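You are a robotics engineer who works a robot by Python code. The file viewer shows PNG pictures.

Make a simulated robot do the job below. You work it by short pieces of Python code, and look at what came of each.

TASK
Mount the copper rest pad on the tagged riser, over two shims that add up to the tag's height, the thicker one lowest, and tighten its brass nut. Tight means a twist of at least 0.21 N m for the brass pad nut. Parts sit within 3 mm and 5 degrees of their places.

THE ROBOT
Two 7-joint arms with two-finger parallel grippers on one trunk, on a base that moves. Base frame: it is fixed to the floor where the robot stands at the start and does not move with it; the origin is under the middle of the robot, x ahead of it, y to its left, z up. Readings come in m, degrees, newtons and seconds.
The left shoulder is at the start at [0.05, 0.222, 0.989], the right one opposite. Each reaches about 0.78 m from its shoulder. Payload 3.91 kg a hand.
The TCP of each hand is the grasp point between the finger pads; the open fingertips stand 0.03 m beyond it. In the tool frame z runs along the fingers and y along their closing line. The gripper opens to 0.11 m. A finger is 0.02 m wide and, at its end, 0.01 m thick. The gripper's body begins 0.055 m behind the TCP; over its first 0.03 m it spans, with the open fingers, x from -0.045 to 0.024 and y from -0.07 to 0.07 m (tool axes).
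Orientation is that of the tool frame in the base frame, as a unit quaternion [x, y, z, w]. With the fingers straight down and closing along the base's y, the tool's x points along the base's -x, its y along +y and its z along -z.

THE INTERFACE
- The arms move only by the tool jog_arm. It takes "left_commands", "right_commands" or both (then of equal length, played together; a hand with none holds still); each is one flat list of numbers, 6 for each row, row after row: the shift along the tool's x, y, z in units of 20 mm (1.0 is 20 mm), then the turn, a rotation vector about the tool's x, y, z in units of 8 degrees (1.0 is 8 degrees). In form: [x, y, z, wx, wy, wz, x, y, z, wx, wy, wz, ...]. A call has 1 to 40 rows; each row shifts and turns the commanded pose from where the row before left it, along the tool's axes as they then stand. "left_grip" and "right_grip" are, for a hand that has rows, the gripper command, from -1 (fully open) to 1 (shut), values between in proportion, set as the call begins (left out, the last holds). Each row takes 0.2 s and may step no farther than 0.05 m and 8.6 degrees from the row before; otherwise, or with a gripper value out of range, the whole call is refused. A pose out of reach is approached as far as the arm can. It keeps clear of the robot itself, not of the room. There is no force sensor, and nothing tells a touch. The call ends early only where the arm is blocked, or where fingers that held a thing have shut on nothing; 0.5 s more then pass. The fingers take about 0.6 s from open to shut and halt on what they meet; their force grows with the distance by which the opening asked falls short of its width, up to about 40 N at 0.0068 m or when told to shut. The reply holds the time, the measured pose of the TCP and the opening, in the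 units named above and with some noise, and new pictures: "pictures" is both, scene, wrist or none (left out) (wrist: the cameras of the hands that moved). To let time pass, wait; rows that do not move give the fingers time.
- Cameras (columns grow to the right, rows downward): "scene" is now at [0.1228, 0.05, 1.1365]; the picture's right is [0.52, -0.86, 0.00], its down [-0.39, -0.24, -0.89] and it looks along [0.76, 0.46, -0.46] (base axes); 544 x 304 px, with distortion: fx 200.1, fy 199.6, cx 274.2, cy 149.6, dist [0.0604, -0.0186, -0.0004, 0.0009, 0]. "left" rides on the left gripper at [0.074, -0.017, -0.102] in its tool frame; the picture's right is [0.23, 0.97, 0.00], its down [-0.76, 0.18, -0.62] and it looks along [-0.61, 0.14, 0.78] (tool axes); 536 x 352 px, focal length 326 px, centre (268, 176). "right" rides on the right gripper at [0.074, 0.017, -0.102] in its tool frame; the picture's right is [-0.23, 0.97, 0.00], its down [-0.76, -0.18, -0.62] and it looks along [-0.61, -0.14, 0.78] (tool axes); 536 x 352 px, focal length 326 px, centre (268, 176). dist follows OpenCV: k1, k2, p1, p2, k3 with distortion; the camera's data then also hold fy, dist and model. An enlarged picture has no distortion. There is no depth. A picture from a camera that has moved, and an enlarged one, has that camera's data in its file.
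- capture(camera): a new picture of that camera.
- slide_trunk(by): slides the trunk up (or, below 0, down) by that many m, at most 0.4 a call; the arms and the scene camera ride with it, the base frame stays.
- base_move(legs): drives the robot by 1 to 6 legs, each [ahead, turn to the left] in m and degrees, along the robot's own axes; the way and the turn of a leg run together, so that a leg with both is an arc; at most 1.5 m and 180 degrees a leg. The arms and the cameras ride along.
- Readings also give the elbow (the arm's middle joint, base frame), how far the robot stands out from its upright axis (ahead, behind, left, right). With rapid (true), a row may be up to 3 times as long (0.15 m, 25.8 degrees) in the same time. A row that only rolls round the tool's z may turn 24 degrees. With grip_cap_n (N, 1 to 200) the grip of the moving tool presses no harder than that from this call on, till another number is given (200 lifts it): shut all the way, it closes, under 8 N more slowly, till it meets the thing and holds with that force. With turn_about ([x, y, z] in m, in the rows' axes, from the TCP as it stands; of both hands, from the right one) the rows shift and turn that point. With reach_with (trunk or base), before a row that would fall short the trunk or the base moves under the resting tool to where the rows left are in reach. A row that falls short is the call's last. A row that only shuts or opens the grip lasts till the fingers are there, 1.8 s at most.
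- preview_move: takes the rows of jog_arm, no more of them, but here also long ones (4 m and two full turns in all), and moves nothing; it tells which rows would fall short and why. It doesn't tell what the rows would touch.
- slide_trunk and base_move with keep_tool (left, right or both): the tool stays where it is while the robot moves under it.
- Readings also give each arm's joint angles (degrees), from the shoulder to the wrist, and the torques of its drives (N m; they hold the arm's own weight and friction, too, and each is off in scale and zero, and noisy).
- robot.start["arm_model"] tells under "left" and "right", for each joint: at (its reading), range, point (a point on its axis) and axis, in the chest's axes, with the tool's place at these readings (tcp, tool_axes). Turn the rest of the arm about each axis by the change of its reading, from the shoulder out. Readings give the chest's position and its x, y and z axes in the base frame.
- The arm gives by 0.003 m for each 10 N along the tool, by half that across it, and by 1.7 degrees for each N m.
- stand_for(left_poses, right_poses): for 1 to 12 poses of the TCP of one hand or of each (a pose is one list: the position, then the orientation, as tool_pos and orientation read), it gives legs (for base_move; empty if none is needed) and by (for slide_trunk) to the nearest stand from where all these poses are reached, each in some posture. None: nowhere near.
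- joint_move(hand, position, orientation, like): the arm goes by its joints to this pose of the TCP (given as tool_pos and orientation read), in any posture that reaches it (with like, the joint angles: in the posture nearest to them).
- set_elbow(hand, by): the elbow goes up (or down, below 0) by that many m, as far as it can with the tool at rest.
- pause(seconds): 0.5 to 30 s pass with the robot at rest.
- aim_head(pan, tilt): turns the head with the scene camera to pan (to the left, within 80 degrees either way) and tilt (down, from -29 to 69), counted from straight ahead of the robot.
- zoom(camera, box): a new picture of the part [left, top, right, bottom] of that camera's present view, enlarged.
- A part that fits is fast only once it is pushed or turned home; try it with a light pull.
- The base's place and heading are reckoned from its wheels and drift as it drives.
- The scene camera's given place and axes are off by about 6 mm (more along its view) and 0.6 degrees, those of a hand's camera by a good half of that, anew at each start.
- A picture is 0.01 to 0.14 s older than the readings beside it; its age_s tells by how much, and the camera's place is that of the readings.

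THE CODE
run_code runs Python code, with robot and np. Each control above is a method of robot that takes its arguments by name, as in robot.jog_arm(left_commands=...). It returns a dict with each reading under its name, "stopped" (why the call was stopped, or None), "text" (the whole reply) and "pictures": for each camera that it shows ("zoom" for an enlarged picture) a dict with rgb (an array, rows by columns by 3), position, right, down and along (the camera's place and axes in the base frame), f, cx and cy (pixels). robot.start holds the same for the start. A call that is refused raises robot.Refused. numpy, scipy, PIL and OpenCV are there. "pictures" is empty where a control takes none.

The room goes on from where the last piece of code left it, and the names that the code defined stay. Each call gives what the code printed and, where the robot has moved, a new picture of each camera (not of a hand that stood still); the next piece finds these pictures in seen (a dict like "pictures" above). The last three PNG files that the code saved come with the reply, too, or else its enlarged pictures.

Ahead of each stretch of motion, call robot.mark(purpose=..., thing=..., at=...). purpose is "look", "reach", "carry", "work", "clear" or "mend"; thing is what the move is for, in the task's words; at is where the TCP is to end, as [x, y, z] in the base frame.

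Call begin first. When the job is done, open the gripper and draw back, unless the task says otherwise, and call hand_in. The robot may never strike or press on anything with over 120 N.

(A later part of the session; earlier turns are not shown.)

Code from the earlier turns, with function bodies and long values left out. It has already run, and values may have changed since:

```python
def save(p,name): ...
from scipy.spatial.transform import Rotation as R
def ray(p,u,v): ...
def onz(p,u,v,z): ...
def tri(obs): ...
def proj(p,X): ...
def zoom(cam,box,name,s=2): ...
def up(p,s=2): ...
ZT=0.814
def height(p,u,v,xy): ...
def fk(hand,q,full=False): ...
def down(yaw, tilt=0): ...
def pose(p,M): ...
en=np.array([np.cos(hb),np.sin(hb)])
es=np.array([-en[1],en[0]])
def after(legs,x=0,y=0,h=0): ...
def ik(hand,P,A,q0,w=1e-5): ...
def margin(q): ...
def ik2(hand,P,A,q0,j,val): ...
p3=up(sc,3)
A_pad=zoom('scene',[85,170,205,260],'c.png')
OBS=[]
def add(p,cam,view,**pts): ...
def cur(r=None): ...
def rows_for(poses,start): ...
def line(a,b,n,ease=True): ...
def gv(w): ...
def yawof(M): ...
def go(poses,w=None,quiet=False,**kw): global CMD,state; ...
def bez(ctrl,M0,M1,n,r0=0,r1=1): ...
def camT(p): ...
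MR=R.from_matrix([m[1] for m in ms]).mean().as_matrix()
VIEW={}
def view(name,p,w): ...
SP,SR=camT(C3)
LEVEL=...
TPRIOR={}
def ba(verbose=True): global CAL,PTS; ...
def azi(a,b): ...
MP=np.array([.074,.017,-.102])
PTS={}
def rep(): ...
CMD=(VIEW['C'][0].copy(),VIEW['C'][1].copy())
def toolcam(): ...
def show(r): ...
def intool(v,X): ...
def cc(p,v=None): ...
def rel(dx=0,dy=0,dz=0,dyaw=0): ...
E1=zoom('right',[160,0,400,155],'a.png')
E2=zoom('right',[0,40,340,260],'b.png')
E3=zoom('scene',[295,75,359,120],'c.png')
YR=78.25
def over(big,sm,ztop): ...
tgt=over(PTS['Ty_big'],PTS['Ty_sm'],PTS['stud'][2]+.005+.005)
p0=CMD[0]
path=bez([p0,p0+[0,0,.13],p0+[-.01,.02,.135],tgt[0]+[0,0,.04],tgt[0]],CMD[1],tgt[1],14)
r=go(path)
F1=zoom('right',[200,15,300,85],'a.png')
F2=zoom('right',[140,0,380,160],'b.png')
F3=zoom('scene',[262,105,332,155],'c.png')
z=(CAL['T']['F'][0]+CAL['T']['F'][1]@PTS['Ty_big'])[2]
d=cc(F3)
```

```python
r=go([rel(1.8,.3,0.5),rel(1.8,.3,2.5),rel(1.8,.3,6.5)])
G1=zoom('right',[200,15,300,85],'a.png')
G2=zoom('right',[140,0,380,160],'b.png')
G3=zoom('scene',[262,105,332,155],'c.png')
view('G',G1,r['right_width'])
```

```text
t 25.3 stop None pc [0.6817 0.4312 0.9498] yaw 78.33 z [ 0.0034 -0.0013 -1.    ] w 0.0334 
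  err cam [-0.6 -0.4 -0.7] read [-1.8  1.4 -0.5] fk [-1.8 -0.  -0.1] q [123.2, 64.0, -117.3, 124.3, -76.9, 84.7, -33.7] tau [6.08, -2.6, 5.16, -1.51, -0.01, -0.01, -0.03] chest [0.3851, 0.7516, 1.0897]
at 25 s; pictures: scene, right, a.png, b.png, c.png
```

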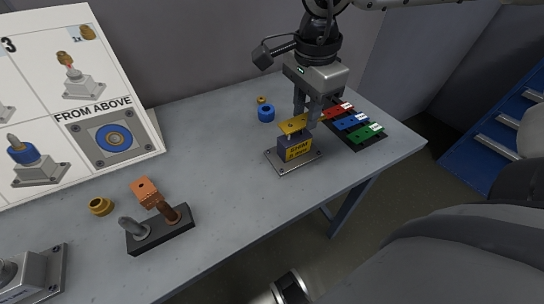

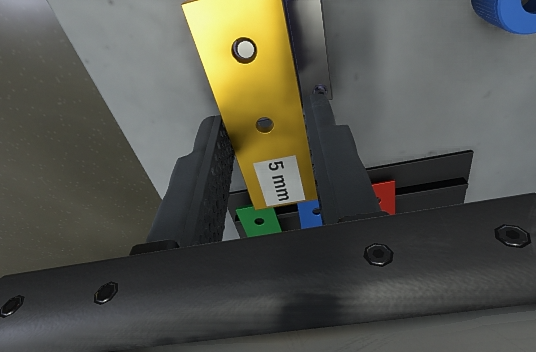

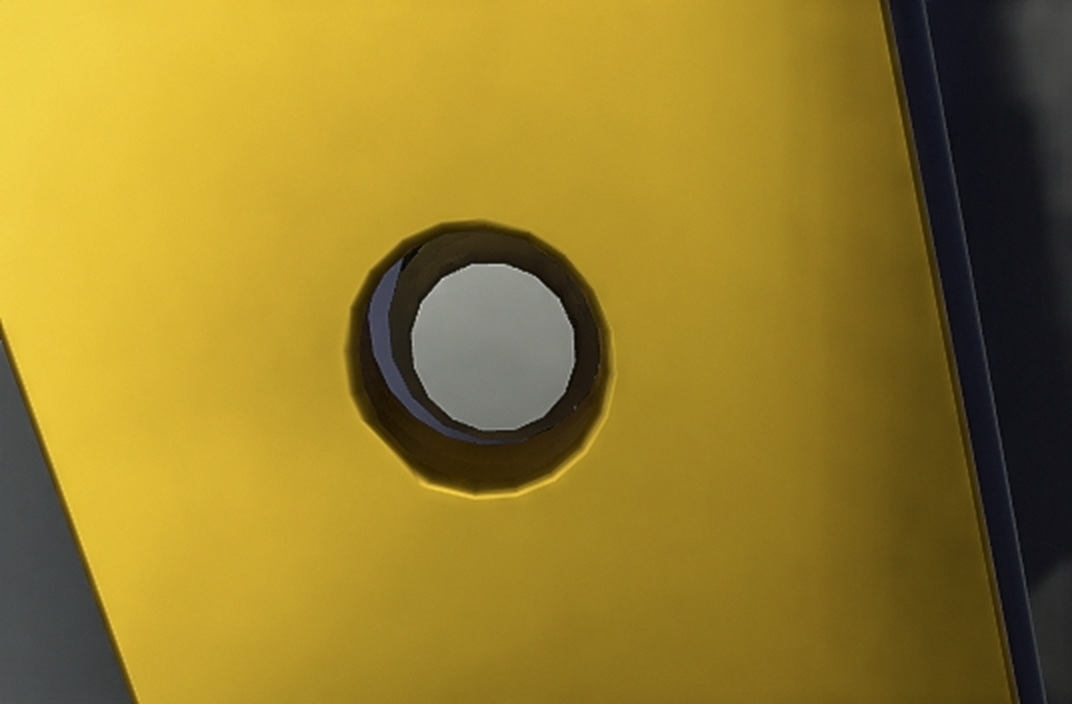

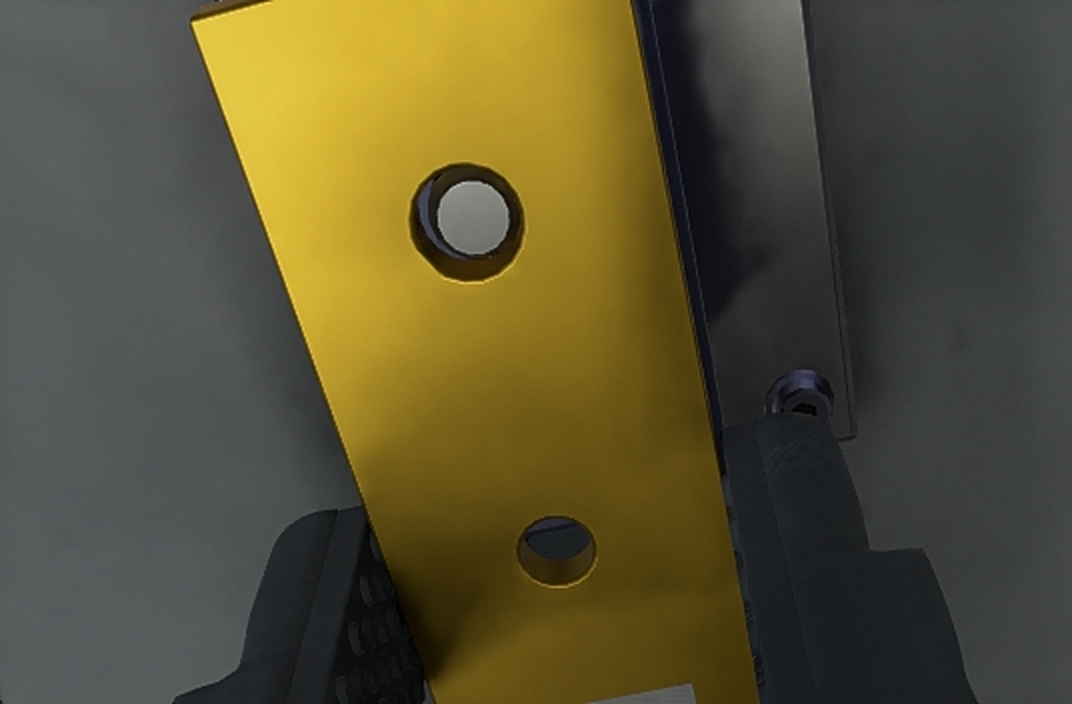

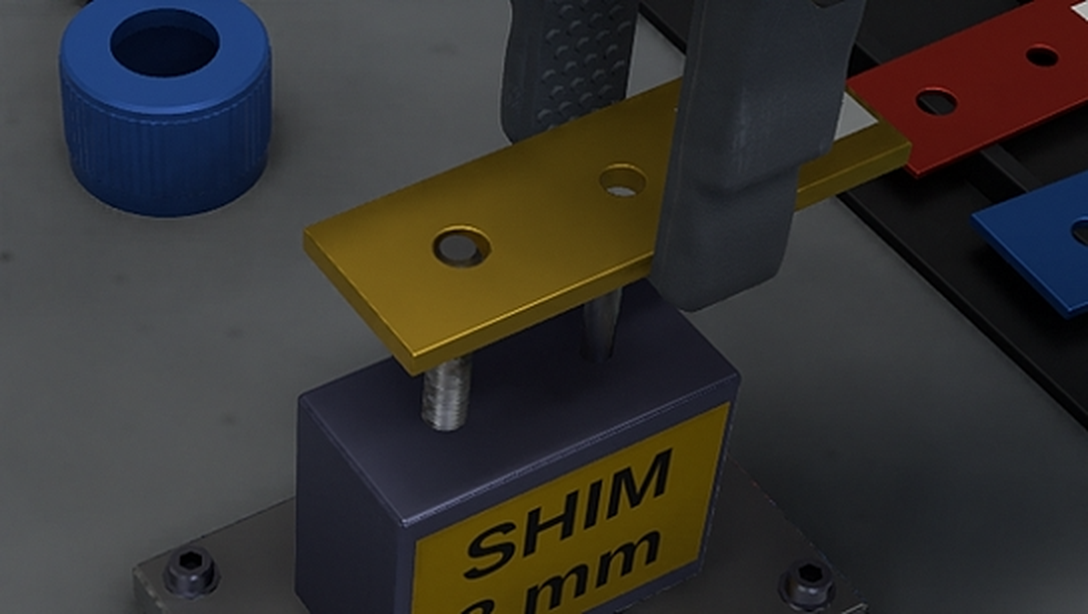

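```python
add(G1,'right','G',stud=(493,346.5));add(G3,'scene','G',Ty_big=(461.5,246.5),Ty_sm=(623,180),stud=(456.5,246))
r=go(line(rel(.2,.4,0),rel(.2,.4,33.2),8))
H2=zoom('right',[140,0,400,170],'b.png')
H3=zoom('scene',[262,112,332,162],'c.png')
view('H',H2,r['right_width'])
```

```text
t 27.2 stop None pc [0.6811 0.431  0.9147] yaw 78.39 z [ 0.0027  0.0011 -1.    ] w 0.0334 
  err cam [-1.6 -0.7 -2.5] read [-0.4 -0.5 -0.5] fk [-1.8 -0.2 -0.9] q [119.9, 63.6, -120.9, 125.0, -81.6, 79.8, -32.9] tau [5.92, -1.91, 5.1, -0.61, 0.06, 0.04, 0.1] chest [0.3851, 0.7516, 1.0901]
at 27 s; pictures: scene, right, b.png, c.png
```

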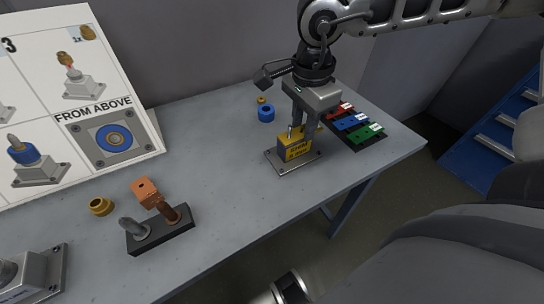

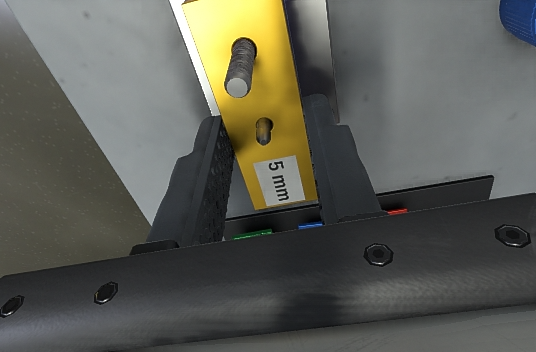

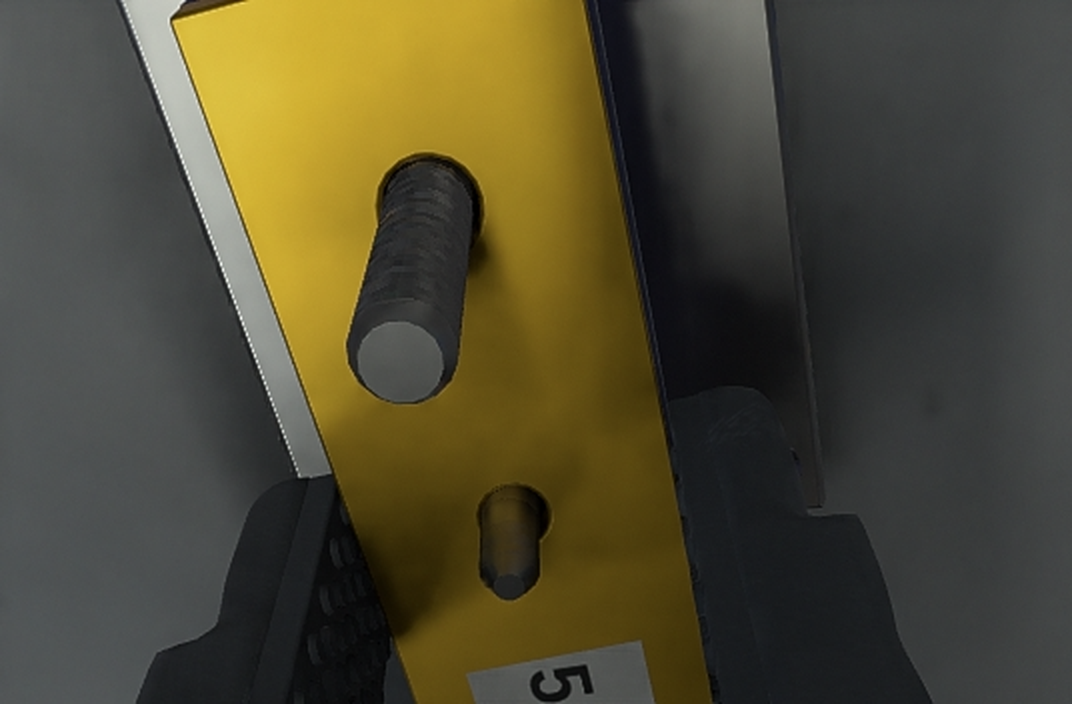

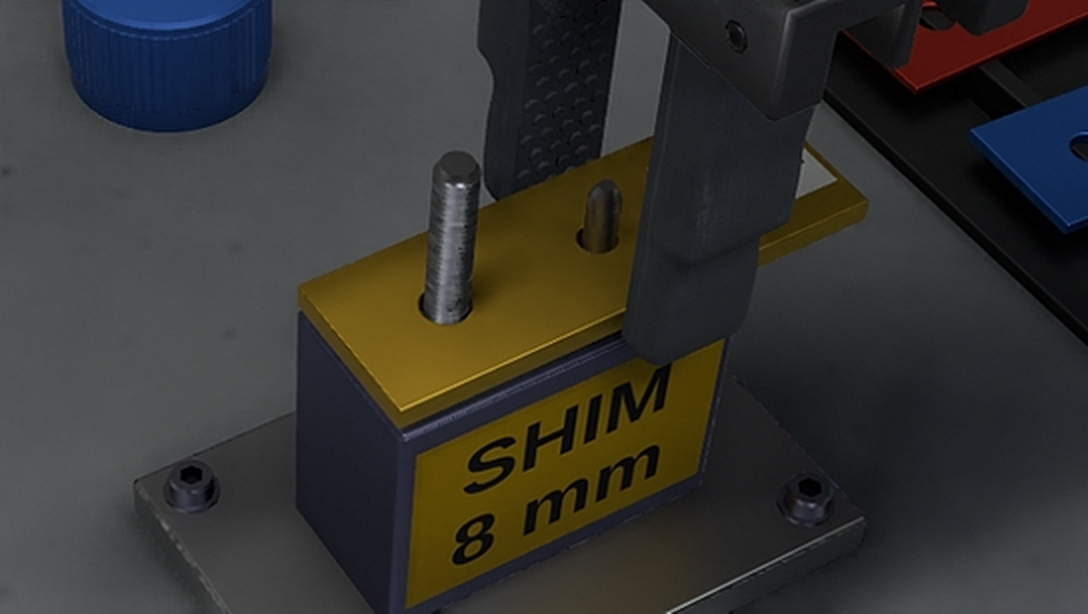

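```python
add(H2,'right','H',stud=(400,361.5),pin=(508.5,586.5));add(H3,'scene','H',stud=(456.5,162.5),pin=(606,184),Fpm=(621,334))
SEAT1=CMD
robot.mark(purpose='clear',thing='5 mm shim',at=[float(CMD[0][0]),float(CMD[0][1]),0.94])
r=go([CMD,CMD],w=0.042,quiet=True)
tb=np.array([.6575,.2545,.875])
robot.mark(purpose='reach',thing='3 mm shim',at=[.6575,.2545,.863])
p0=CMD[0]
path=bez([p0,p0+[0,0,.05],tb+[0,0,.085],tb],CMD[1],down(75.0),11)
print(np.array([p for p,_ in path]))
r=go(path)
I1=zoom('right',[160,0,400,155],'a.png')
I2=zoom('scene',[262,112,332,162],'b.png')
I3=zoom('scene',[315,95,390,148],'c.png')
view('I',I1,r['right_width'])
```

```text
[[0.6823 0.4287 0.9278]
 [0.6806 0.4167 0.9385]
 [0.6778 0.397  0.9455]
 [0.6743 0.3727 0.9484]
 [0.6705 0.346  0.9471]
 [0.6667 0.319  0.9416]
 [0.6631 0.2941 0.9318]
 [0.6603 0.274  0.9178]
 [0.6584 0.2611 0.9014]
 [0.6576 0.2555 0.886 ]
 [0.6575 0.2545 0.875 ]]
t 30.6 stop None pc [0.6573 0.2528 0.8732] yaw 75.29 z [-0.0012 -0.0051 -1.    ] w 0.0415 
  err cam [-0.2 -1.7 -1.8] read [-0.6 -1.2 -0.5] fk [-1.5 -0.3 -0.4] q [114.9, 85.3, -121.2, 107.2, -90.2, 83.4, -65.5] tau [4.68, -2.94, 5.73, 0.6, 0.01, -0.01, 0.09] chest [0.385, 0.7516, 1.0901]
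at 31 s; pictures: scene, right, a.png, b.png, c.png
```

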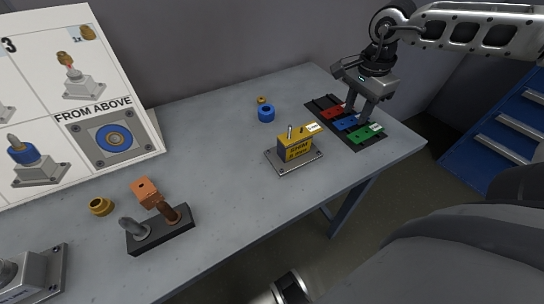

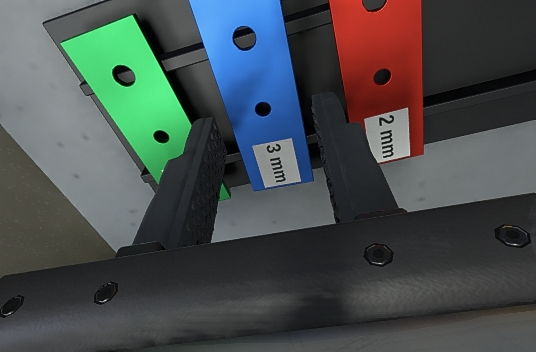

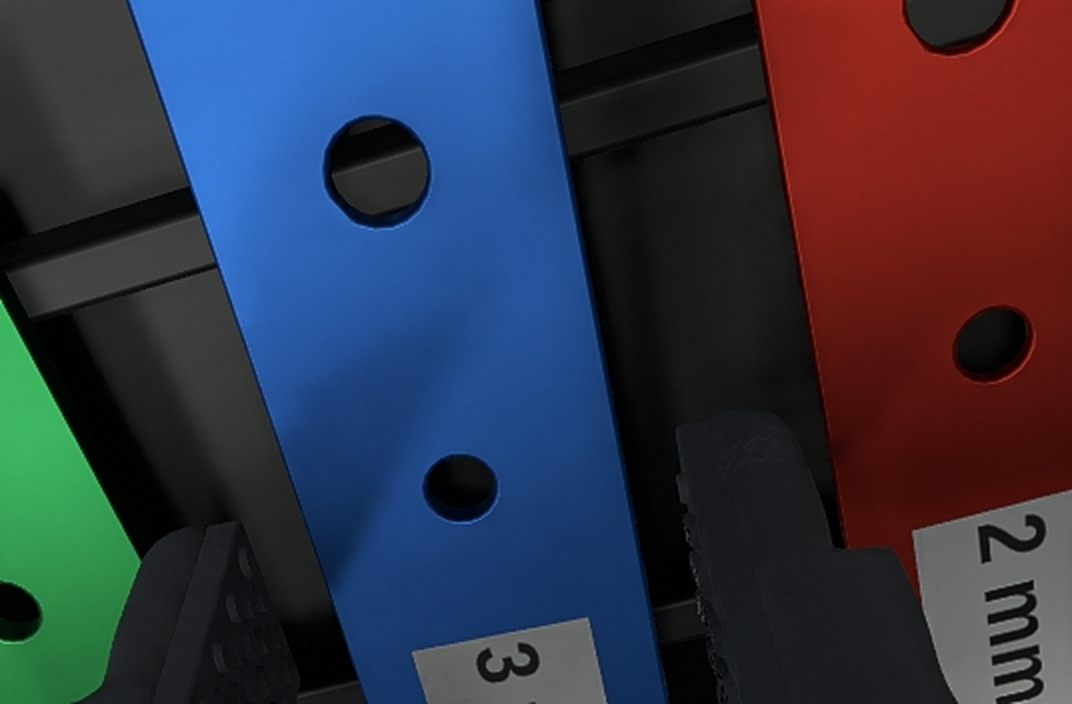

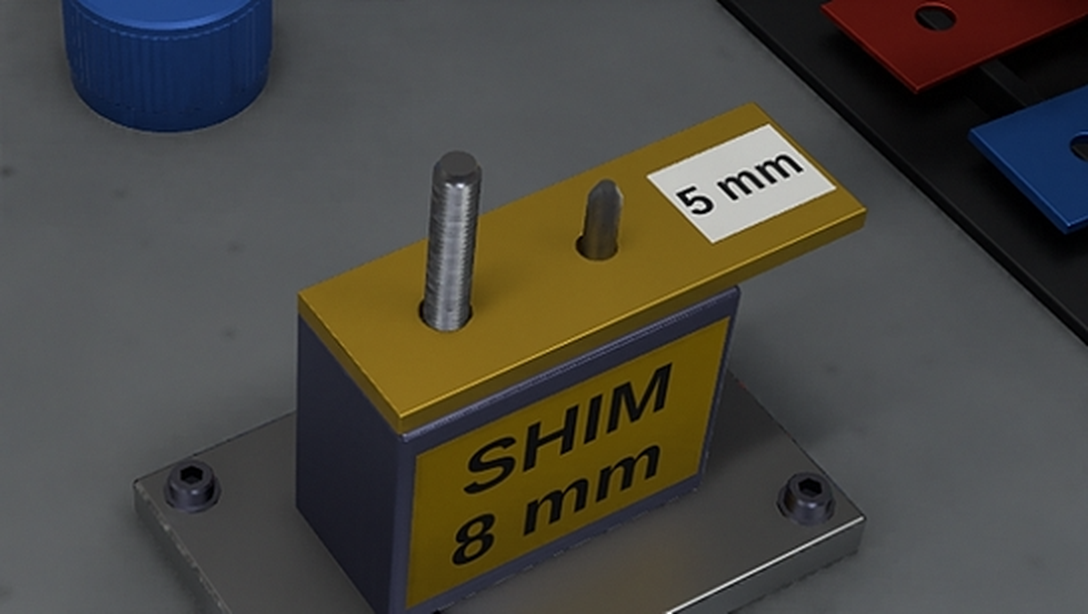

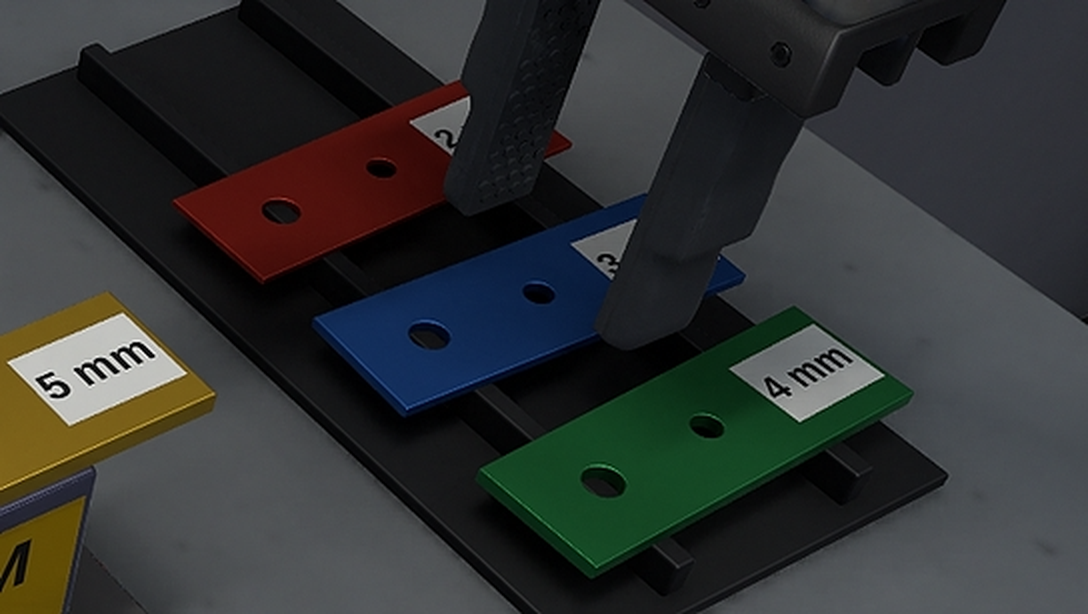

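```python
add(I1,'right','I',b_big=(377,171.5),b_sm=(460.5,487.5),rd_sm=(992.5,343.5),Fpp=(675,428),Fpm=(241,521))
add(seen['right'],'right','I',g_big=(123.5,76),g_sm=(161.5,136.7))
add(I3,'scene','I',b_big=(428,334.5),b_sm=(538.5,292.5),g_big=(604,481),g_sm=(707,426),rd_big=(281,210.5),rd_sm=(381,168),Fpp=(467,215),Fmp=(528,195),Fpm=(594,329),g_bl=(475,473),g_br=(798,306))
LEVEL[3]=(['g_big','g_sm','g_bl','g_br'],'rail',.004)
import inspect
SIGP=.0007
def ba(verbose=True):
    global CAL,PTS
    names=sorted({o['n'] for o in OBS if o['n'][0]!='F'})
    vs=list(VIEW);lv=sorted({l[1] for l in LEVEL})
    X0=[]
    for n in names:
        if n in PTS: X0.append(PTS[n])
        elif n[0]=='T': X0.append(TPRIOR[n][0])
        else:
            o=[o for o in OBS if o['n']==n][0];X0.append(onz(o['p'],o['u'],o['v'],.84))
    X0=np.array(X0);ni={n:i for i,n in enumerate(names)}
    a=15;b=a+6*len(vs);c=b+len(lv)
    x0=np.r_[np.zeros(b),[CAL['lv'].get(l,.84) for l in lv],X0.ravel()]
    if 'x' in CAL: x0[:15]=CAL['x']
    def unpack(x):
        mp=MP+x[:3];mr=MR@R.from_rotvec(x[3:6]).as_matrix();sp=SP+x[6:9];sr=SR@R.from_rotvec(x[9:12]).as_matrix()
        dv=x[a:b].reshape(-1,6);dR=R.from_rotvec(dv[:,3:]).as_matrix()
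        T={v:(VIEW[v][0]+dv[i,:3],VIEW[v][1]@dR[i]) for i,v in enumerate(vs)}
        return mp,mr,sp,sr,T,x[c:].reshape(-1,3)
    def f(x):
        mp,mr,sp,sr,T,X=unpack(x);res=[]
        CT={v:(T[v][0]+T[v][1]@mp,T[v][1]@mr) for v in vs}
        for o in OBS:
            n=o['n'];v=o['view'];p=o['p']
            if n[0]=='F':
                sx=1 if n[1]=='p' else -1;sy=1 if n[2]=='p' else -1
                P=T[v][0]+T[v][1]@np.array([sx*(.01+x[12]),sy*(VIEW[v][2]/2+x[13]),.03+x[14]])
            elif n[0]=='T': P=T[v][0]+T[v][1]@X[ni[n]]
            else: P=X[ni[n]]
            cp,cM=(sp,sr) if o['cam']=='scene' else CT[v]
            d=(P-cp)@cM
            s=3 if n[0]=='F' else (0.8 if ('big' in n or 'sm' in n or n in('stud','pin','nut','Tnut') or n[:2]=='s_') else 2)
            res+=[(p['cx']+p['f']*d[0]/d[2]-o['u'])/s,(p['cy']+p['f']*d[1]/d[2]-o['v'])/s]
        res+=list(x[:3]/.003)+list(x[3:6]/.006)+list(x[6:9]/.006)+list(x[9:12]/.01)+list(x[12:15]/[.001,.0007,.001])
        res+=list((x[a:b].reshape(-1,6)/[SIGP,SIGP,SIGP,.0015,.0015,.0015]).ravel())
        for ns,l,dz in LEVEL:
            res+=[(X[ni[n]][2]-x[b+lv.index(l)]-dz)/.0002 for n in ns if n in ni]
        for n,(m,s) in TPRIOR.items():
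            if n in ni: res+=list((X[ni[n]]-m)/s)
        for n in names:
            if n.endswith('_big') and n[:-3]+'sm' in ni: res.append((np.linalg.norm(X[ni[n]]-X[ni[n[:-3]+'sm']])-.032)/.0001)
        res+=list((X-X0).ravel()/.3)
        return np.array(res)
    x=x0.copy()
    for it in range(7):
        r0=f(x);J=np.array([(f(x+1e-6*e)-r0)/1e-6 for e in np.eye(len(x))]).T
        w=np.ones(len(r0)) if it<3 else (1+(r0/2)**2)**-.25
        x-=np.linalg.lstsq(J*w[:,None],r0*w,rcond=None)[0]
    mp,mr,sp,sr,T,X=unpack(x);CAL=dict(mp=mp,mr=mr,sp=sp,sr=sr,T=T,fin=x[12:15],lv=dict(zip(lv,x[b:c])),x=x[:15])
    PTS={n:X[i] for n,i in ni.items()}
    print('hand',x[:3]*1e3,np.degrees(x[3:6]),'\nscene',x[6:9]*1e3,np.degrees(x[9:12]),'finger',x[12:15]*1e3)
    print({k:round(float(v),4) for k,v in CAL['lv'].items()})
    rr=f(x)[:2*len(OBS)].reshape(-1,2);print('rms',np.sqrt((rr**2).mean()),[(o['n'],o['cam'],o['view'],e.round(1).tolist()) for o,e in zip(OBS,rr) if np.abs(e).max()>2.5])
    for i,v in enumerate(vs[-6:],len(vs)-len(vs[-6:])): print(v,T[v][0],'%.2f'%yawof(T[v][1]),T[v][1][:,2],(x[a+6*i:a+6*i+3]*1e3).round(2))
TPRIOR['Ty_big']=(np.array([.036,0,.0228]),np.array([.01,.0003,.003]));TPRIOR['Ty_sm']=(np.array([.004,0,.0228]),np.array([.01,.0002,.003]))
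ba()
for n in ['b_big','b_sm','b_fr','b_br','rd_fl','rd_fr','g_bl','g_br']: print(n,intool('I',PTS[n]).round(2))
print(PTS['Ty_big']*1e3,PTS['Ty_sm']*1e3, intool('H',PTS['r_fr']), PTS['stud'],PTS['pin'])
```

```text
hand [-3.1951  0.0494  2.3908] [ 0.3853  0.0164 -0.0615] 
scene [ 3.1449 -5.1876  0.0511] [ 0.1145 -0.0457  0.0139] finger [-0.1956  0.9433 -0.4595]
{'pad': 0.8351, 'plate': 0.8285, 'rack': 0.8229, 'rail': 0.8332, 'ris': 0.8845, 'scr': 0.8339}
rms 0.5943878769375369 [('s_bl', 'scene', 'A', [1.0, -3.2]), ('Fmp', 'right', 'O', [-1.6, -2.6]), ('Ty_big', 'scene', 'F', [-2.6, 0.8])]
D [0.7692 0.2342 0.876 ] 76.40 [ 0.0003  0.0024 -1.    ] [ 0.13  0.34 -0.32]
E [0.7695 0.2361 0.862 ] 76.46 [ 0.0019  0.0025 -1.    ] [ 0.32 -0.32  0.21]
F [0.6809 0.4292 0.9562] 78.33 [ 0.0025 -0.003  -1.    ] [-0.45 -0.13 -0.2 ]
G [0.681  0.4309 0.9498] 78.32 [ 0.0033 -0.0013 -1.    ] [-0.69 -0.36  0.06]
H [0.682  0.4309 0.9156] 78.39 [ 0.0028  0.0009 -1.    ] [ 0.84 -0.18  0.88]
I [0.6574 0.2535 0.8736] 75.27 [-0.0011 -0.005  -1.    ] [0.08 0.66 0.42]
b_big [36.61 -0.7  37.17]
b_sm [ 4.61 -0.78 37.39]
b_fr [-42.79 -17.65  37.6 ]
b_br [-42.63  16.02  37.63]
rd_fl [57.64 33.15 38.11]
rd_fr [-41.2   39.76  38.65]
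g_bl [ 56.89 -40.83  36.12]
g_br [-44.57 -32.29  36.65]
[35.7261 -0.1453 23.7545] [ 3.6424 -0.0431 23.6198] [-15.6864 -17.8062  30.9808] [0.6888 0.4659 0.9255] [0.6823 0.4346 0.9055]
at 31 s; pictures: none, as the robot has not moved
```

```python
r=go(line(CMD,rel(0.6,-0.75,11.9),3))
r=go([CMD],w=0,grip_cap_n=20)
J1=zoom('right',[160,0,400,155],'a.png')
J3=zoom('scene',[315,95,390,148],'c.png')
view('J',J1,r['right_width'])
```

```text
t 31.7 stop None pc [0.6577 0.2546 0.8616] yaw 75.31 z [ 0.0009 -0.0038 -1.    ] w 0.0415 
  err cam [ 0.7 -0.6 -1.5] read [ 0.7 -1.3  0. ] fk [-0.5 -0.8 -0.5] q [113.3, 85.0, -121.9, 107.0, -90.9, 81.1, -65.4] tau [4.44, -2.67, 5.84, 0.79, -0.02, 0.03, 0.08] chest [0.3851, 0.7517, 1.0901]
t 32.4 stop None pc [0.6576 0.2546 0.8614] yaw 75.30 z [ 0.0009 -0.0038 -1.    ] w 0.0336 
  err cam [ 0.6 -0.6 -1.7] read [ 0.6 -1.3 -0.2] fk [-0.5 -0.8 -0.5] q [113.3, 85.0, -121.9, 107.0, -90.9, 81.1, -65.4] tau [4.46, -3.11, 5.94, 0.54, 0.08, 0.08, 0.05] chest [0.3851, 0.7517, 1.0901]
at 32 s; pictures: scene, right, a.png, c.png
```

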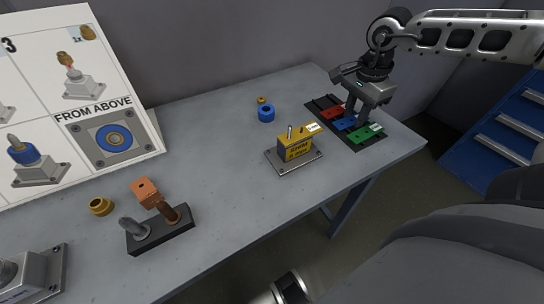

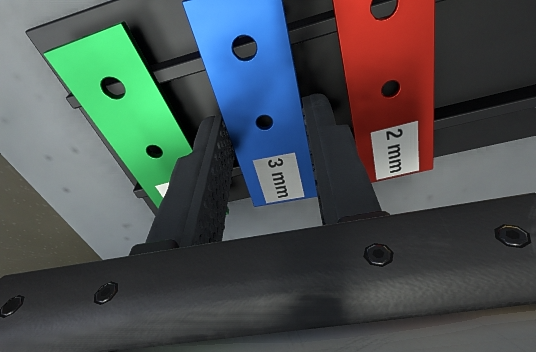

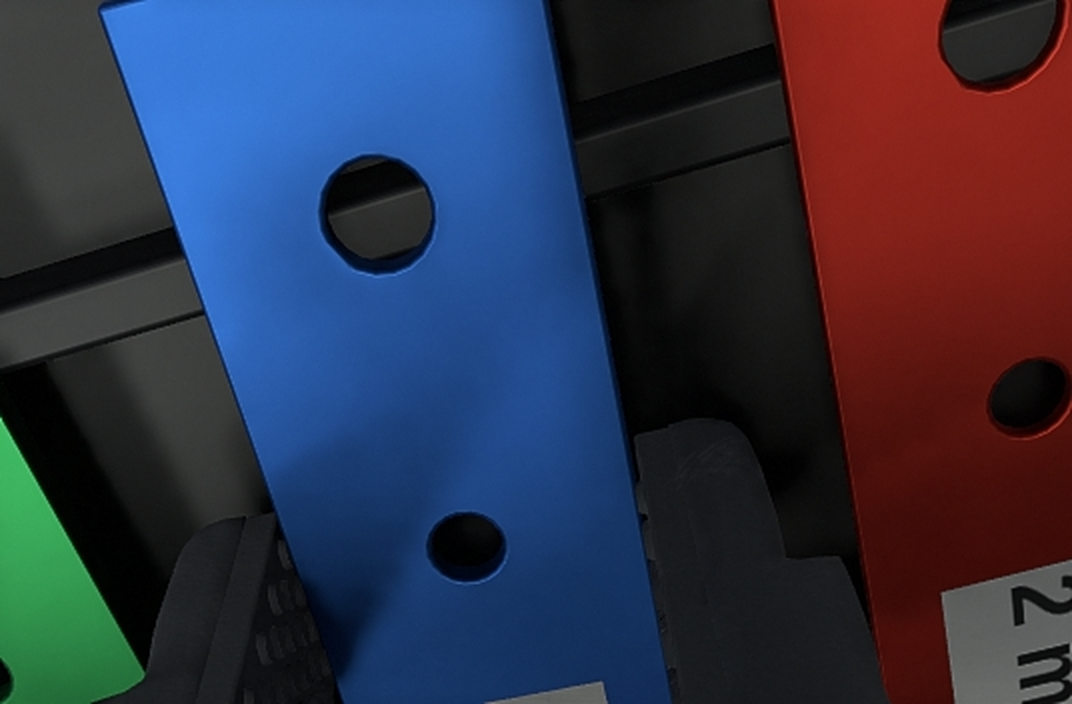

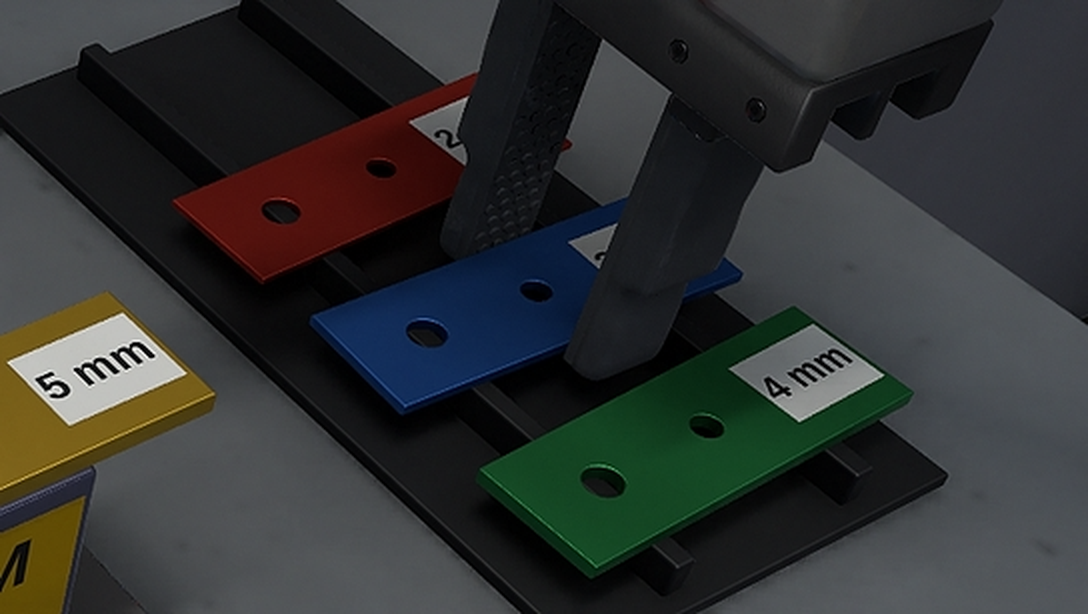

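```python
add(J1,'right','J',Tb_big=(377.5,214),Tb_sm=(467,547.5),rd_sm=(1031,397))
add(seen['right'],'right','J',g_big=(113.5,88),g_sm=(154.2,151.5))
add(J3,'scene','J',Tb_big=(426.5,332.5),Tb_sm=(536,290.5),Fpm=(564,358))
TPRIOR['Tb_big']=(np.array([.036,0,.0255]),np.array([.01,.0003,.003]));TPRIOR['Tb_sm']=(np.array([.004,0,.0255]),np.array([.01,.0002,.003]))
ba();print(PTS['Tb_big']*1e3,PTS['Tb_sm']*1e3,PTS['Ty_big']*1e3,PTS['Ty_sm']*1e3)
tp=SEAT1[0]-SEAT1[1]@(PTS['Tb_big']-PTS['Ty_big']);tp[2]=.958;print(tp)
robot.mark(purpose='carry',thing='3 mm shim',at=[float(tp[0]),float(tp[1]),0.921])
p0=CMD[0]
path=bez([p0,p0+[0,0,.12],p0+[0,.02,.13],tp+[0,0,.035],tp],CMD[1],SEAT1[1],13)
print(np.array([p for p,_ in path]))
r=go(path)
K1=zoom('right',[200,15,300,85],'a.png')
K2=zoom('right',[140,0,380,160],'b.png')
K3=zoom('scene',[262,105,332,155],'c.png')
view('K',K1,r['right_width'])
```

```text
hand [-3.2485  0.0536  2.5181] [ 0.3935  0.0083 -0.0519] 
scene [ 3.1986 -5.17   -0.0946] [ 0.1153 -0.0473  0.0131] finger [-0.2033  0.931  -0.3822]
{'pad': 0.835, 'plate': 0.8284, 'rack': 0.8228, 'rail': 0.8331, 'ris': 0.8844, 'scr': 0.8338}
rms 0.5874170171466128 [('s_bl', 'scene', 'A', [1.0, -3.2]), ('Fmp', 'right', 'O', [-1.5, -2.6]), ('Ty_big', 'scene', 'F', [-2.6, 0.7])]
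E [0.7695 0.2362 0.862 ] 76.46 [ 0.0019  0.0025 -1.    ] [ 0.33 -0.18  0.25]
F [0.6809 0.4292 0.9562] 78.33 [ 0.0025 -0.003  -1.    ] [-0.4  -0.06 -0.22]
G [0.6811 0.4309 0.9498] 78.32 [ 0.0033 -0.0013 -1.    ] [-0.64 -0.3   0.04]
H [0.682  0.4309 0.9156] 78.39 [ 0.0028  0.0009 -1.    ] [ 0.88 -0.12  0.86]
I [0.6575 0.2536 0.8737] 75.28 [-0.0011 -0.005  -1.    ] [0.12 0.82 0.47]
J [0.6574 0.2539 0.8613] 75.27 [ 0.001  -0.0038 -1.    ] [-0.2  -0.77 -0.08]
[36.3769  0.0181 25.0369] [ 4.3461 -0.0022 25.0434] [35.7066 -0.1407 23.8496] [ 3.6306 -0.0438 23.715 ]
[0.6824 0.4311 0.958 ]
[[0.6569 0.2553 0.8738]
 [0.657  0.2558 0.8892]
 [0.6571 0.2573 0.9086]
 [0.6575 0.2617 0.9313]
 [0.6588 0.2728 0.9544]
 [0.6615 0.2935 0.9718]
 [0.6652 0.3197 0.9807]
 [0.6692 0.3467 0.9837]
 [0.6731 0.3722 0.9831]
 [0.6766 0.3947 0.98  ]
 [0.6796 0.4133 0.9748]
 [0.6817 0.4264 0.9673]
 [0.6824 0.4311 0.958 ]]
t 35.4 stop None pc [0.6829 0.4288 0.957 ] yaw 78.29 z [-0.0063  0.0015 -1.    ] w 0.0335 
  err cam [ 0.5 -2.3 -1. ] read [-1.1 -0.4  0.2] fk [-0.7 -0.8  0.2] q [121.3, 64.3, -113.6, 123.3, -76.1, 87.2, -34.1] tau [5.88, -2.68, 5.48, -0.85, -0.01, -0.01, 0.05] chest [0.3851, 0.7516, 1.0895]
at 35 s; pictures: scene, right, a.png, b.png, c.png
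```

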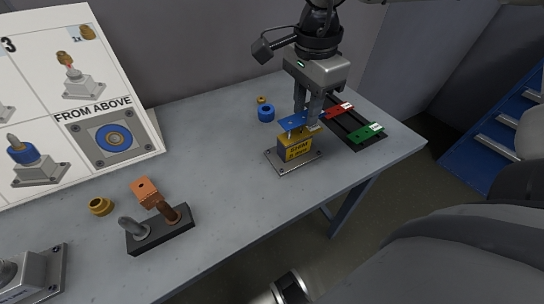

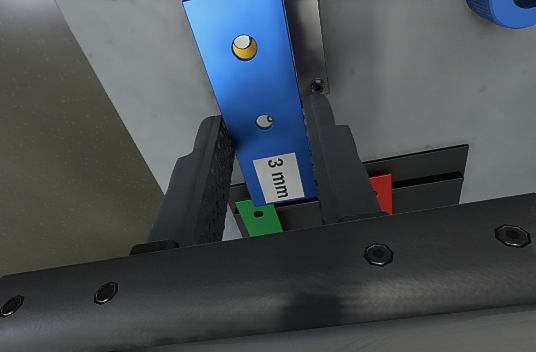

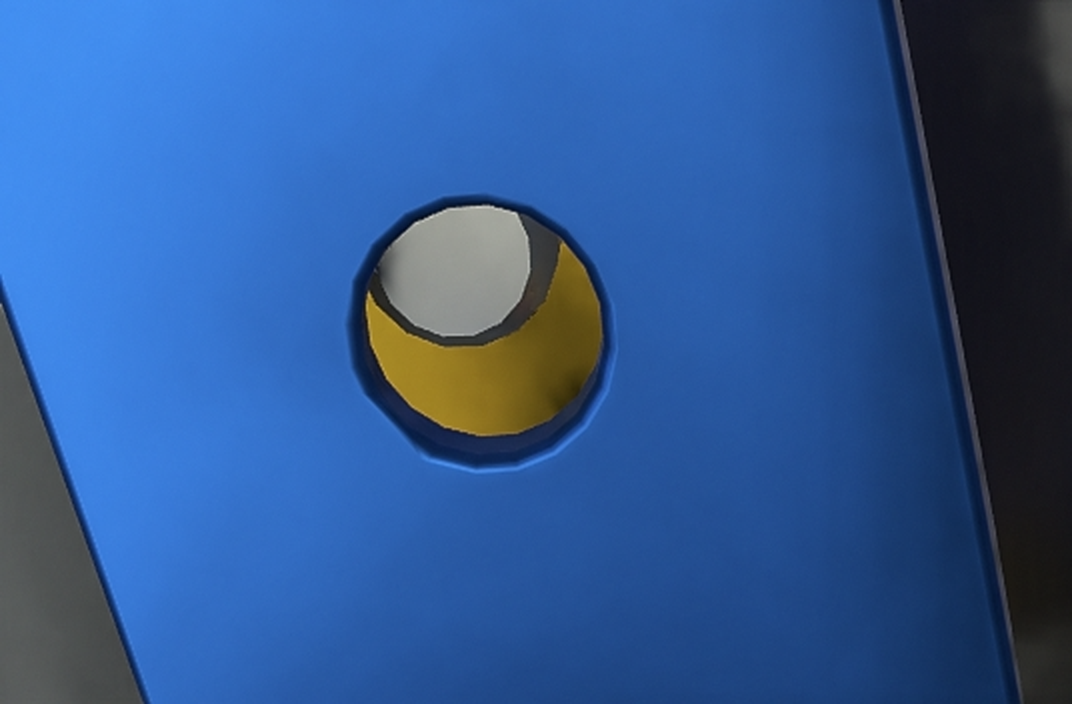

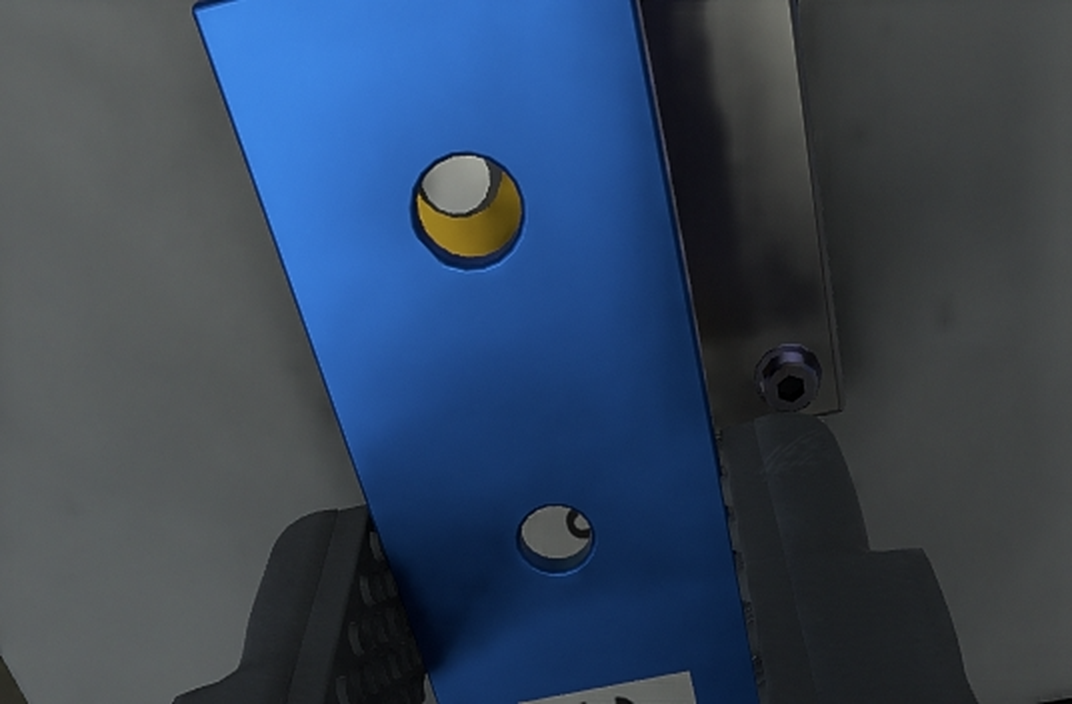

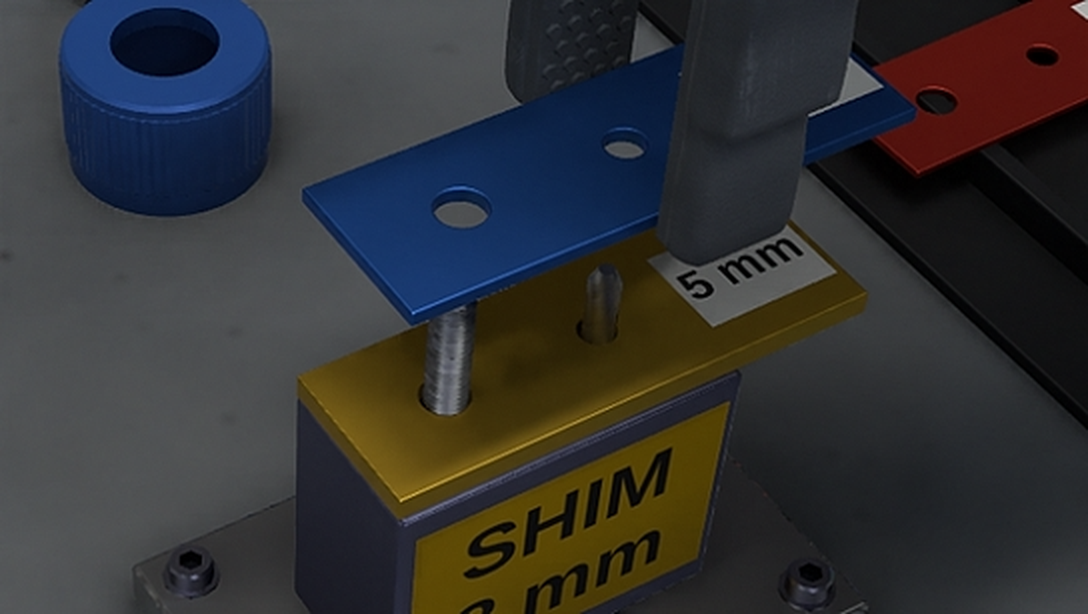

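```python
add(K1,'right','K',stud=(454,259.5))
add(K2,'right','K',Tb_big=(468,211),Tb_sm=(555.5,539.5),s_br=(791,388),p_br=(843,411))
add(K3,'scene','K',Tb_big=(462,207),Tb_sm=(625,143),Fpm=(657,238),pin=(606,269))
ba()
for n in ['stud','pin','r_fl','r_fr']: print(n,PTS[n],intool('K',PTS[n]).round(2))
print(PTS['Tb_big']*1e3,PTS['Tb_sm']*1e3)
T=CAL['T']['K'];print((PTS['stud']-T[0]-T[1]@PTS['Tb_big'])*1e3,(PTS['pin']-T[0]-T[1]@PTS['Tb_sm'])*1e3)
```

```text
hand [-3.2671  0.0113  2.5164] [ 0.404   0.0225 -0.0454] 
scene [ 3.1201 -5.2032 -0.2082] [ 0.1222 -0.055   0.0048] finger [-0.2046  0.93   -0.3746]
{'pad': 0.8347, 'plate': 0.8283, 'rack': 0.8228, 'rail': 0.8331, 'ris': 0.8843, 'scr': 0.8337}
rms 0.5939145589047021 [('s_bl', 'scene', 'A', [1.0, -3.2]), ('Fmp', 'right', 'O', [-1.5, -2.6])]
F [0.6809 0.4291 0.956 ] 78.32 [ 0.0021 -0.0025 -1.    ] [-0.37 -0.21 -0.41]
G [0.6811 0.4308 0.9497] 78.33 [ 0.0034 -0.0013 -1.    ] [-0.62 -0.42 -0.12]
H [0.682  0.4308 0.9154] 78.38 [ 0.0028  0.0011 -1.    ] [ 0.9  -0.25  0.66]
I [0.6575 0.2537 0.8736] 75.28 [-0.0012 -0.005  -1.    ] [0.14 0.86 0.44]
J [0.6574 0.2539 0.8613] 75.28 [ 0.001  -0.0039 -1.    ] [-0.17 -0.73 -0.11]
K [0.6827 0.4292 0.9575] 78.29 [-0.0056  0.0007 -1.    ] [-0.18  0.32  0.54]
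stud [0.6888 0.4658 0.9253] [37.17 -1.25 32.28]
pin [0.6824 0.4347 0.9053] [ 5.34 -1.16 52.21]
r_fl [0.6761 0.4883 0.8843] [ 56.56 -18.01  73.31]
r_fr [0.6615 0.4191 0.8843] [-14.12 -18.28  73.31]
[36.3571  0.0166 24.9741] [ 4.2977 -0.0391 25.0799]
[-1.1158  1.063  -7.2986] [ -1.0383   1.2627 -27.1226]
at 35 s; pictures: none, as the robot has not moved
```

```python
def wrel(dx=0,dy=0,dz=0,dyaw=0):
    return (CMD[0]+np.array([dx,dy,dz])/1000,R.from_euler('z',dyaw,degrees=True).as_matrix()@CMD[1])
r=go([wrel(-1.1,1.15,-d) for d in (1,3,5.5,9,14,20,25,29,33,36.5,38.2)])
M2=zoom('right',[140,0,400,170],'b.png')
M3=zoom('scene',[262,112,332,162],'c.png')
view('M',M2,r['right_width'])
```

```text
t 37.8 stop None pc [0.6802 0.4313 0.9195] yaw 78.16 z [ 0.003  -0.0022 -1.    ] w 0.0335 
  err cam [-1.1 -0.9 -0.3] read [ 0.1 -0.3  0.3] fk [-1.2 -0.4  0.9] q [116.4, 64.7, -115.7, 125.2, -82.1, 82.5, -32.3] tau [4.62, -1.97, 3.82, 0.91, 0.5, -0.22, 0.07] chest [0.385, 0.7516, 1.0896]
at 38 s; pictures: scene, right, b.png, c.png
```

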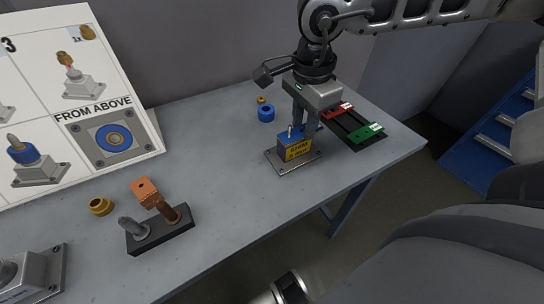

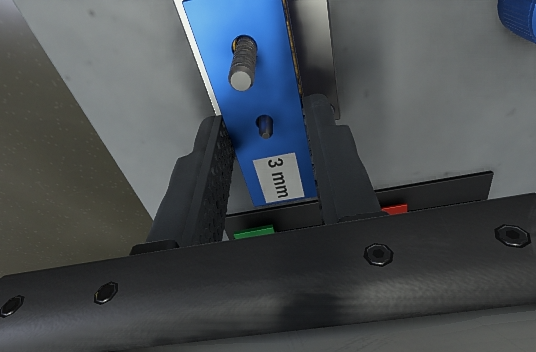

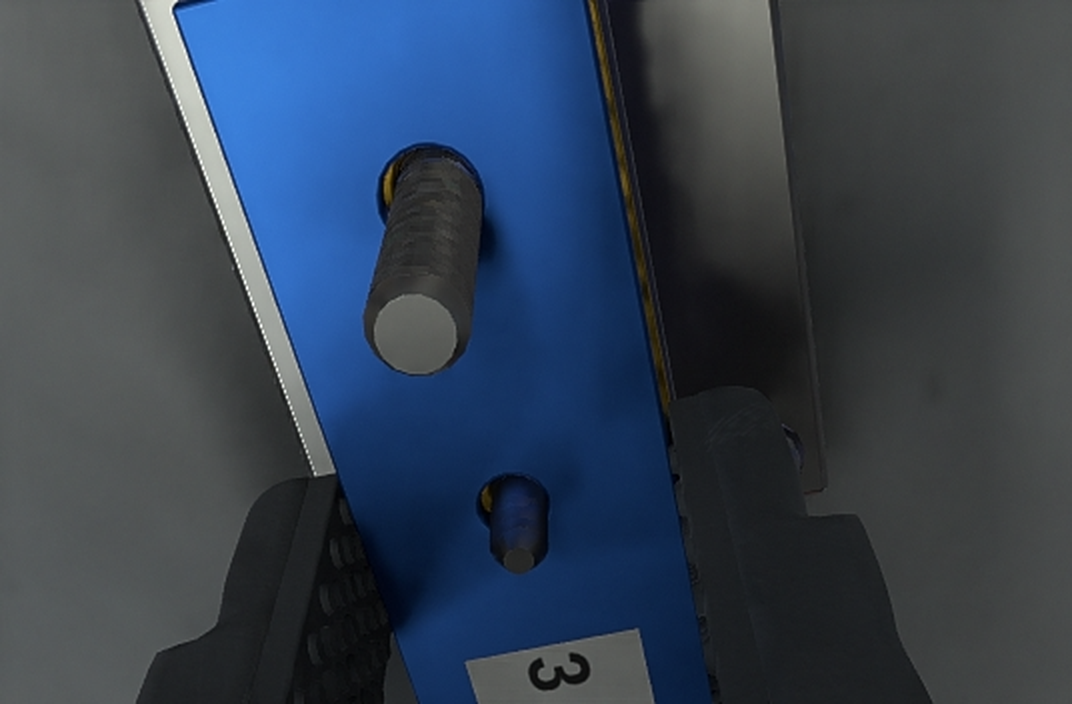

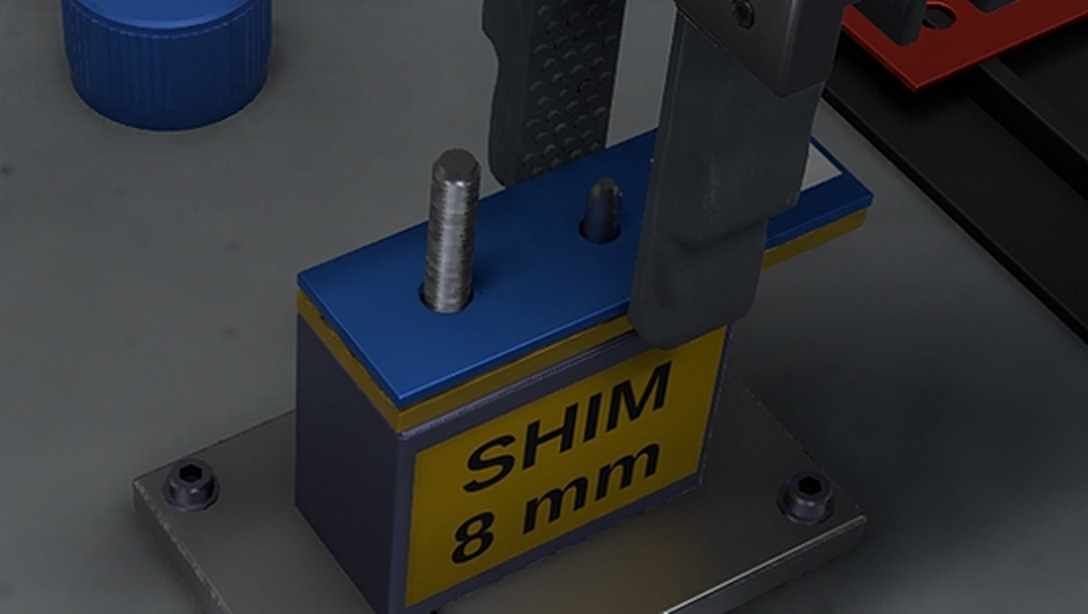

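```python
add(M2,'right','M',stud=(415,334),pin=(518.5,560.5))
SEAT2=CMD
def onplane(p,u,v,P,n):
    o,d=ray(p,u,v);return o+d*((P-o)@n)/(d@n)
b0=onz(p3,750,349,ZT);t0=onplane(p3,806,176,b0,np.r_[es,0]);print(b0,t0,'lean',np.degrees(np.arctan2((t0-b0)[:2]@en,t0[2]-b0[2])))
s=cc(seen['scene']);b1=onz(s,164,153,.82);b2=onz(s,0,213,.82);t1=onplane(s,89,3,b1,np.r_[es,0]);print(b1,b2,t1)
Z=zoom('scene',[235,40,375,125],'a.png')
Zc=cc(Z);tp,tM=VIEW['M'][:2]
for x,z in ((.074,-.102),(.1,-.102),(.12,-.102),(.074,-.08),(.1,-.14),(-.045,-.055)): print(x,z,proj(Zc,tp+tM@np.array([x,.017,z])))
print(onz(cc(A_pad),621,217,.91),onz(cc(A_pad),376,325,.91),PTS['brass'],PTS['pad_big'],PTS['pad_sm'])
ap=cc(A_pad);c=onz(ap,537,255,CAL['lv']['pad']);print('pad corner',c,height(ap,560,279,c),height(ap,499,222,c))
```

```text
[0.9292 0.6877 0.814 ] [1.0729 0.6587 1.082 ] lean 28.669771450126216
[0.8964 0.6794 0.82  ] [0.9547 0.9663 0.82  ] [1.1241 0.6334 1.065 ]
0.074 -0.102 [278.9097 309.359 ]
0.1 -0.102 [172.3397 342.8506]
0.12 -0.102 [ 86.49   369.8304]
0.074 -0.08 [281.1787 394.2845]
0.1 -0.14 [156.7931 171.6994]
-0.045 -0.055 [670.0156 343.1728]
[0.7116 0.7258 0.91  ] [0.7217 0.7747 0.91  ] [0.8339 0.8184 0.8471] [0.8274 0.7474 0.8348] [0.7955 0.7444 0.8347]
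pad corner [0.7737 0.7584 0.8347] [0.7735 0.759  0.8199] [0.7737 0.7585 0.8555]
at 38 s; pictures: a.png
```

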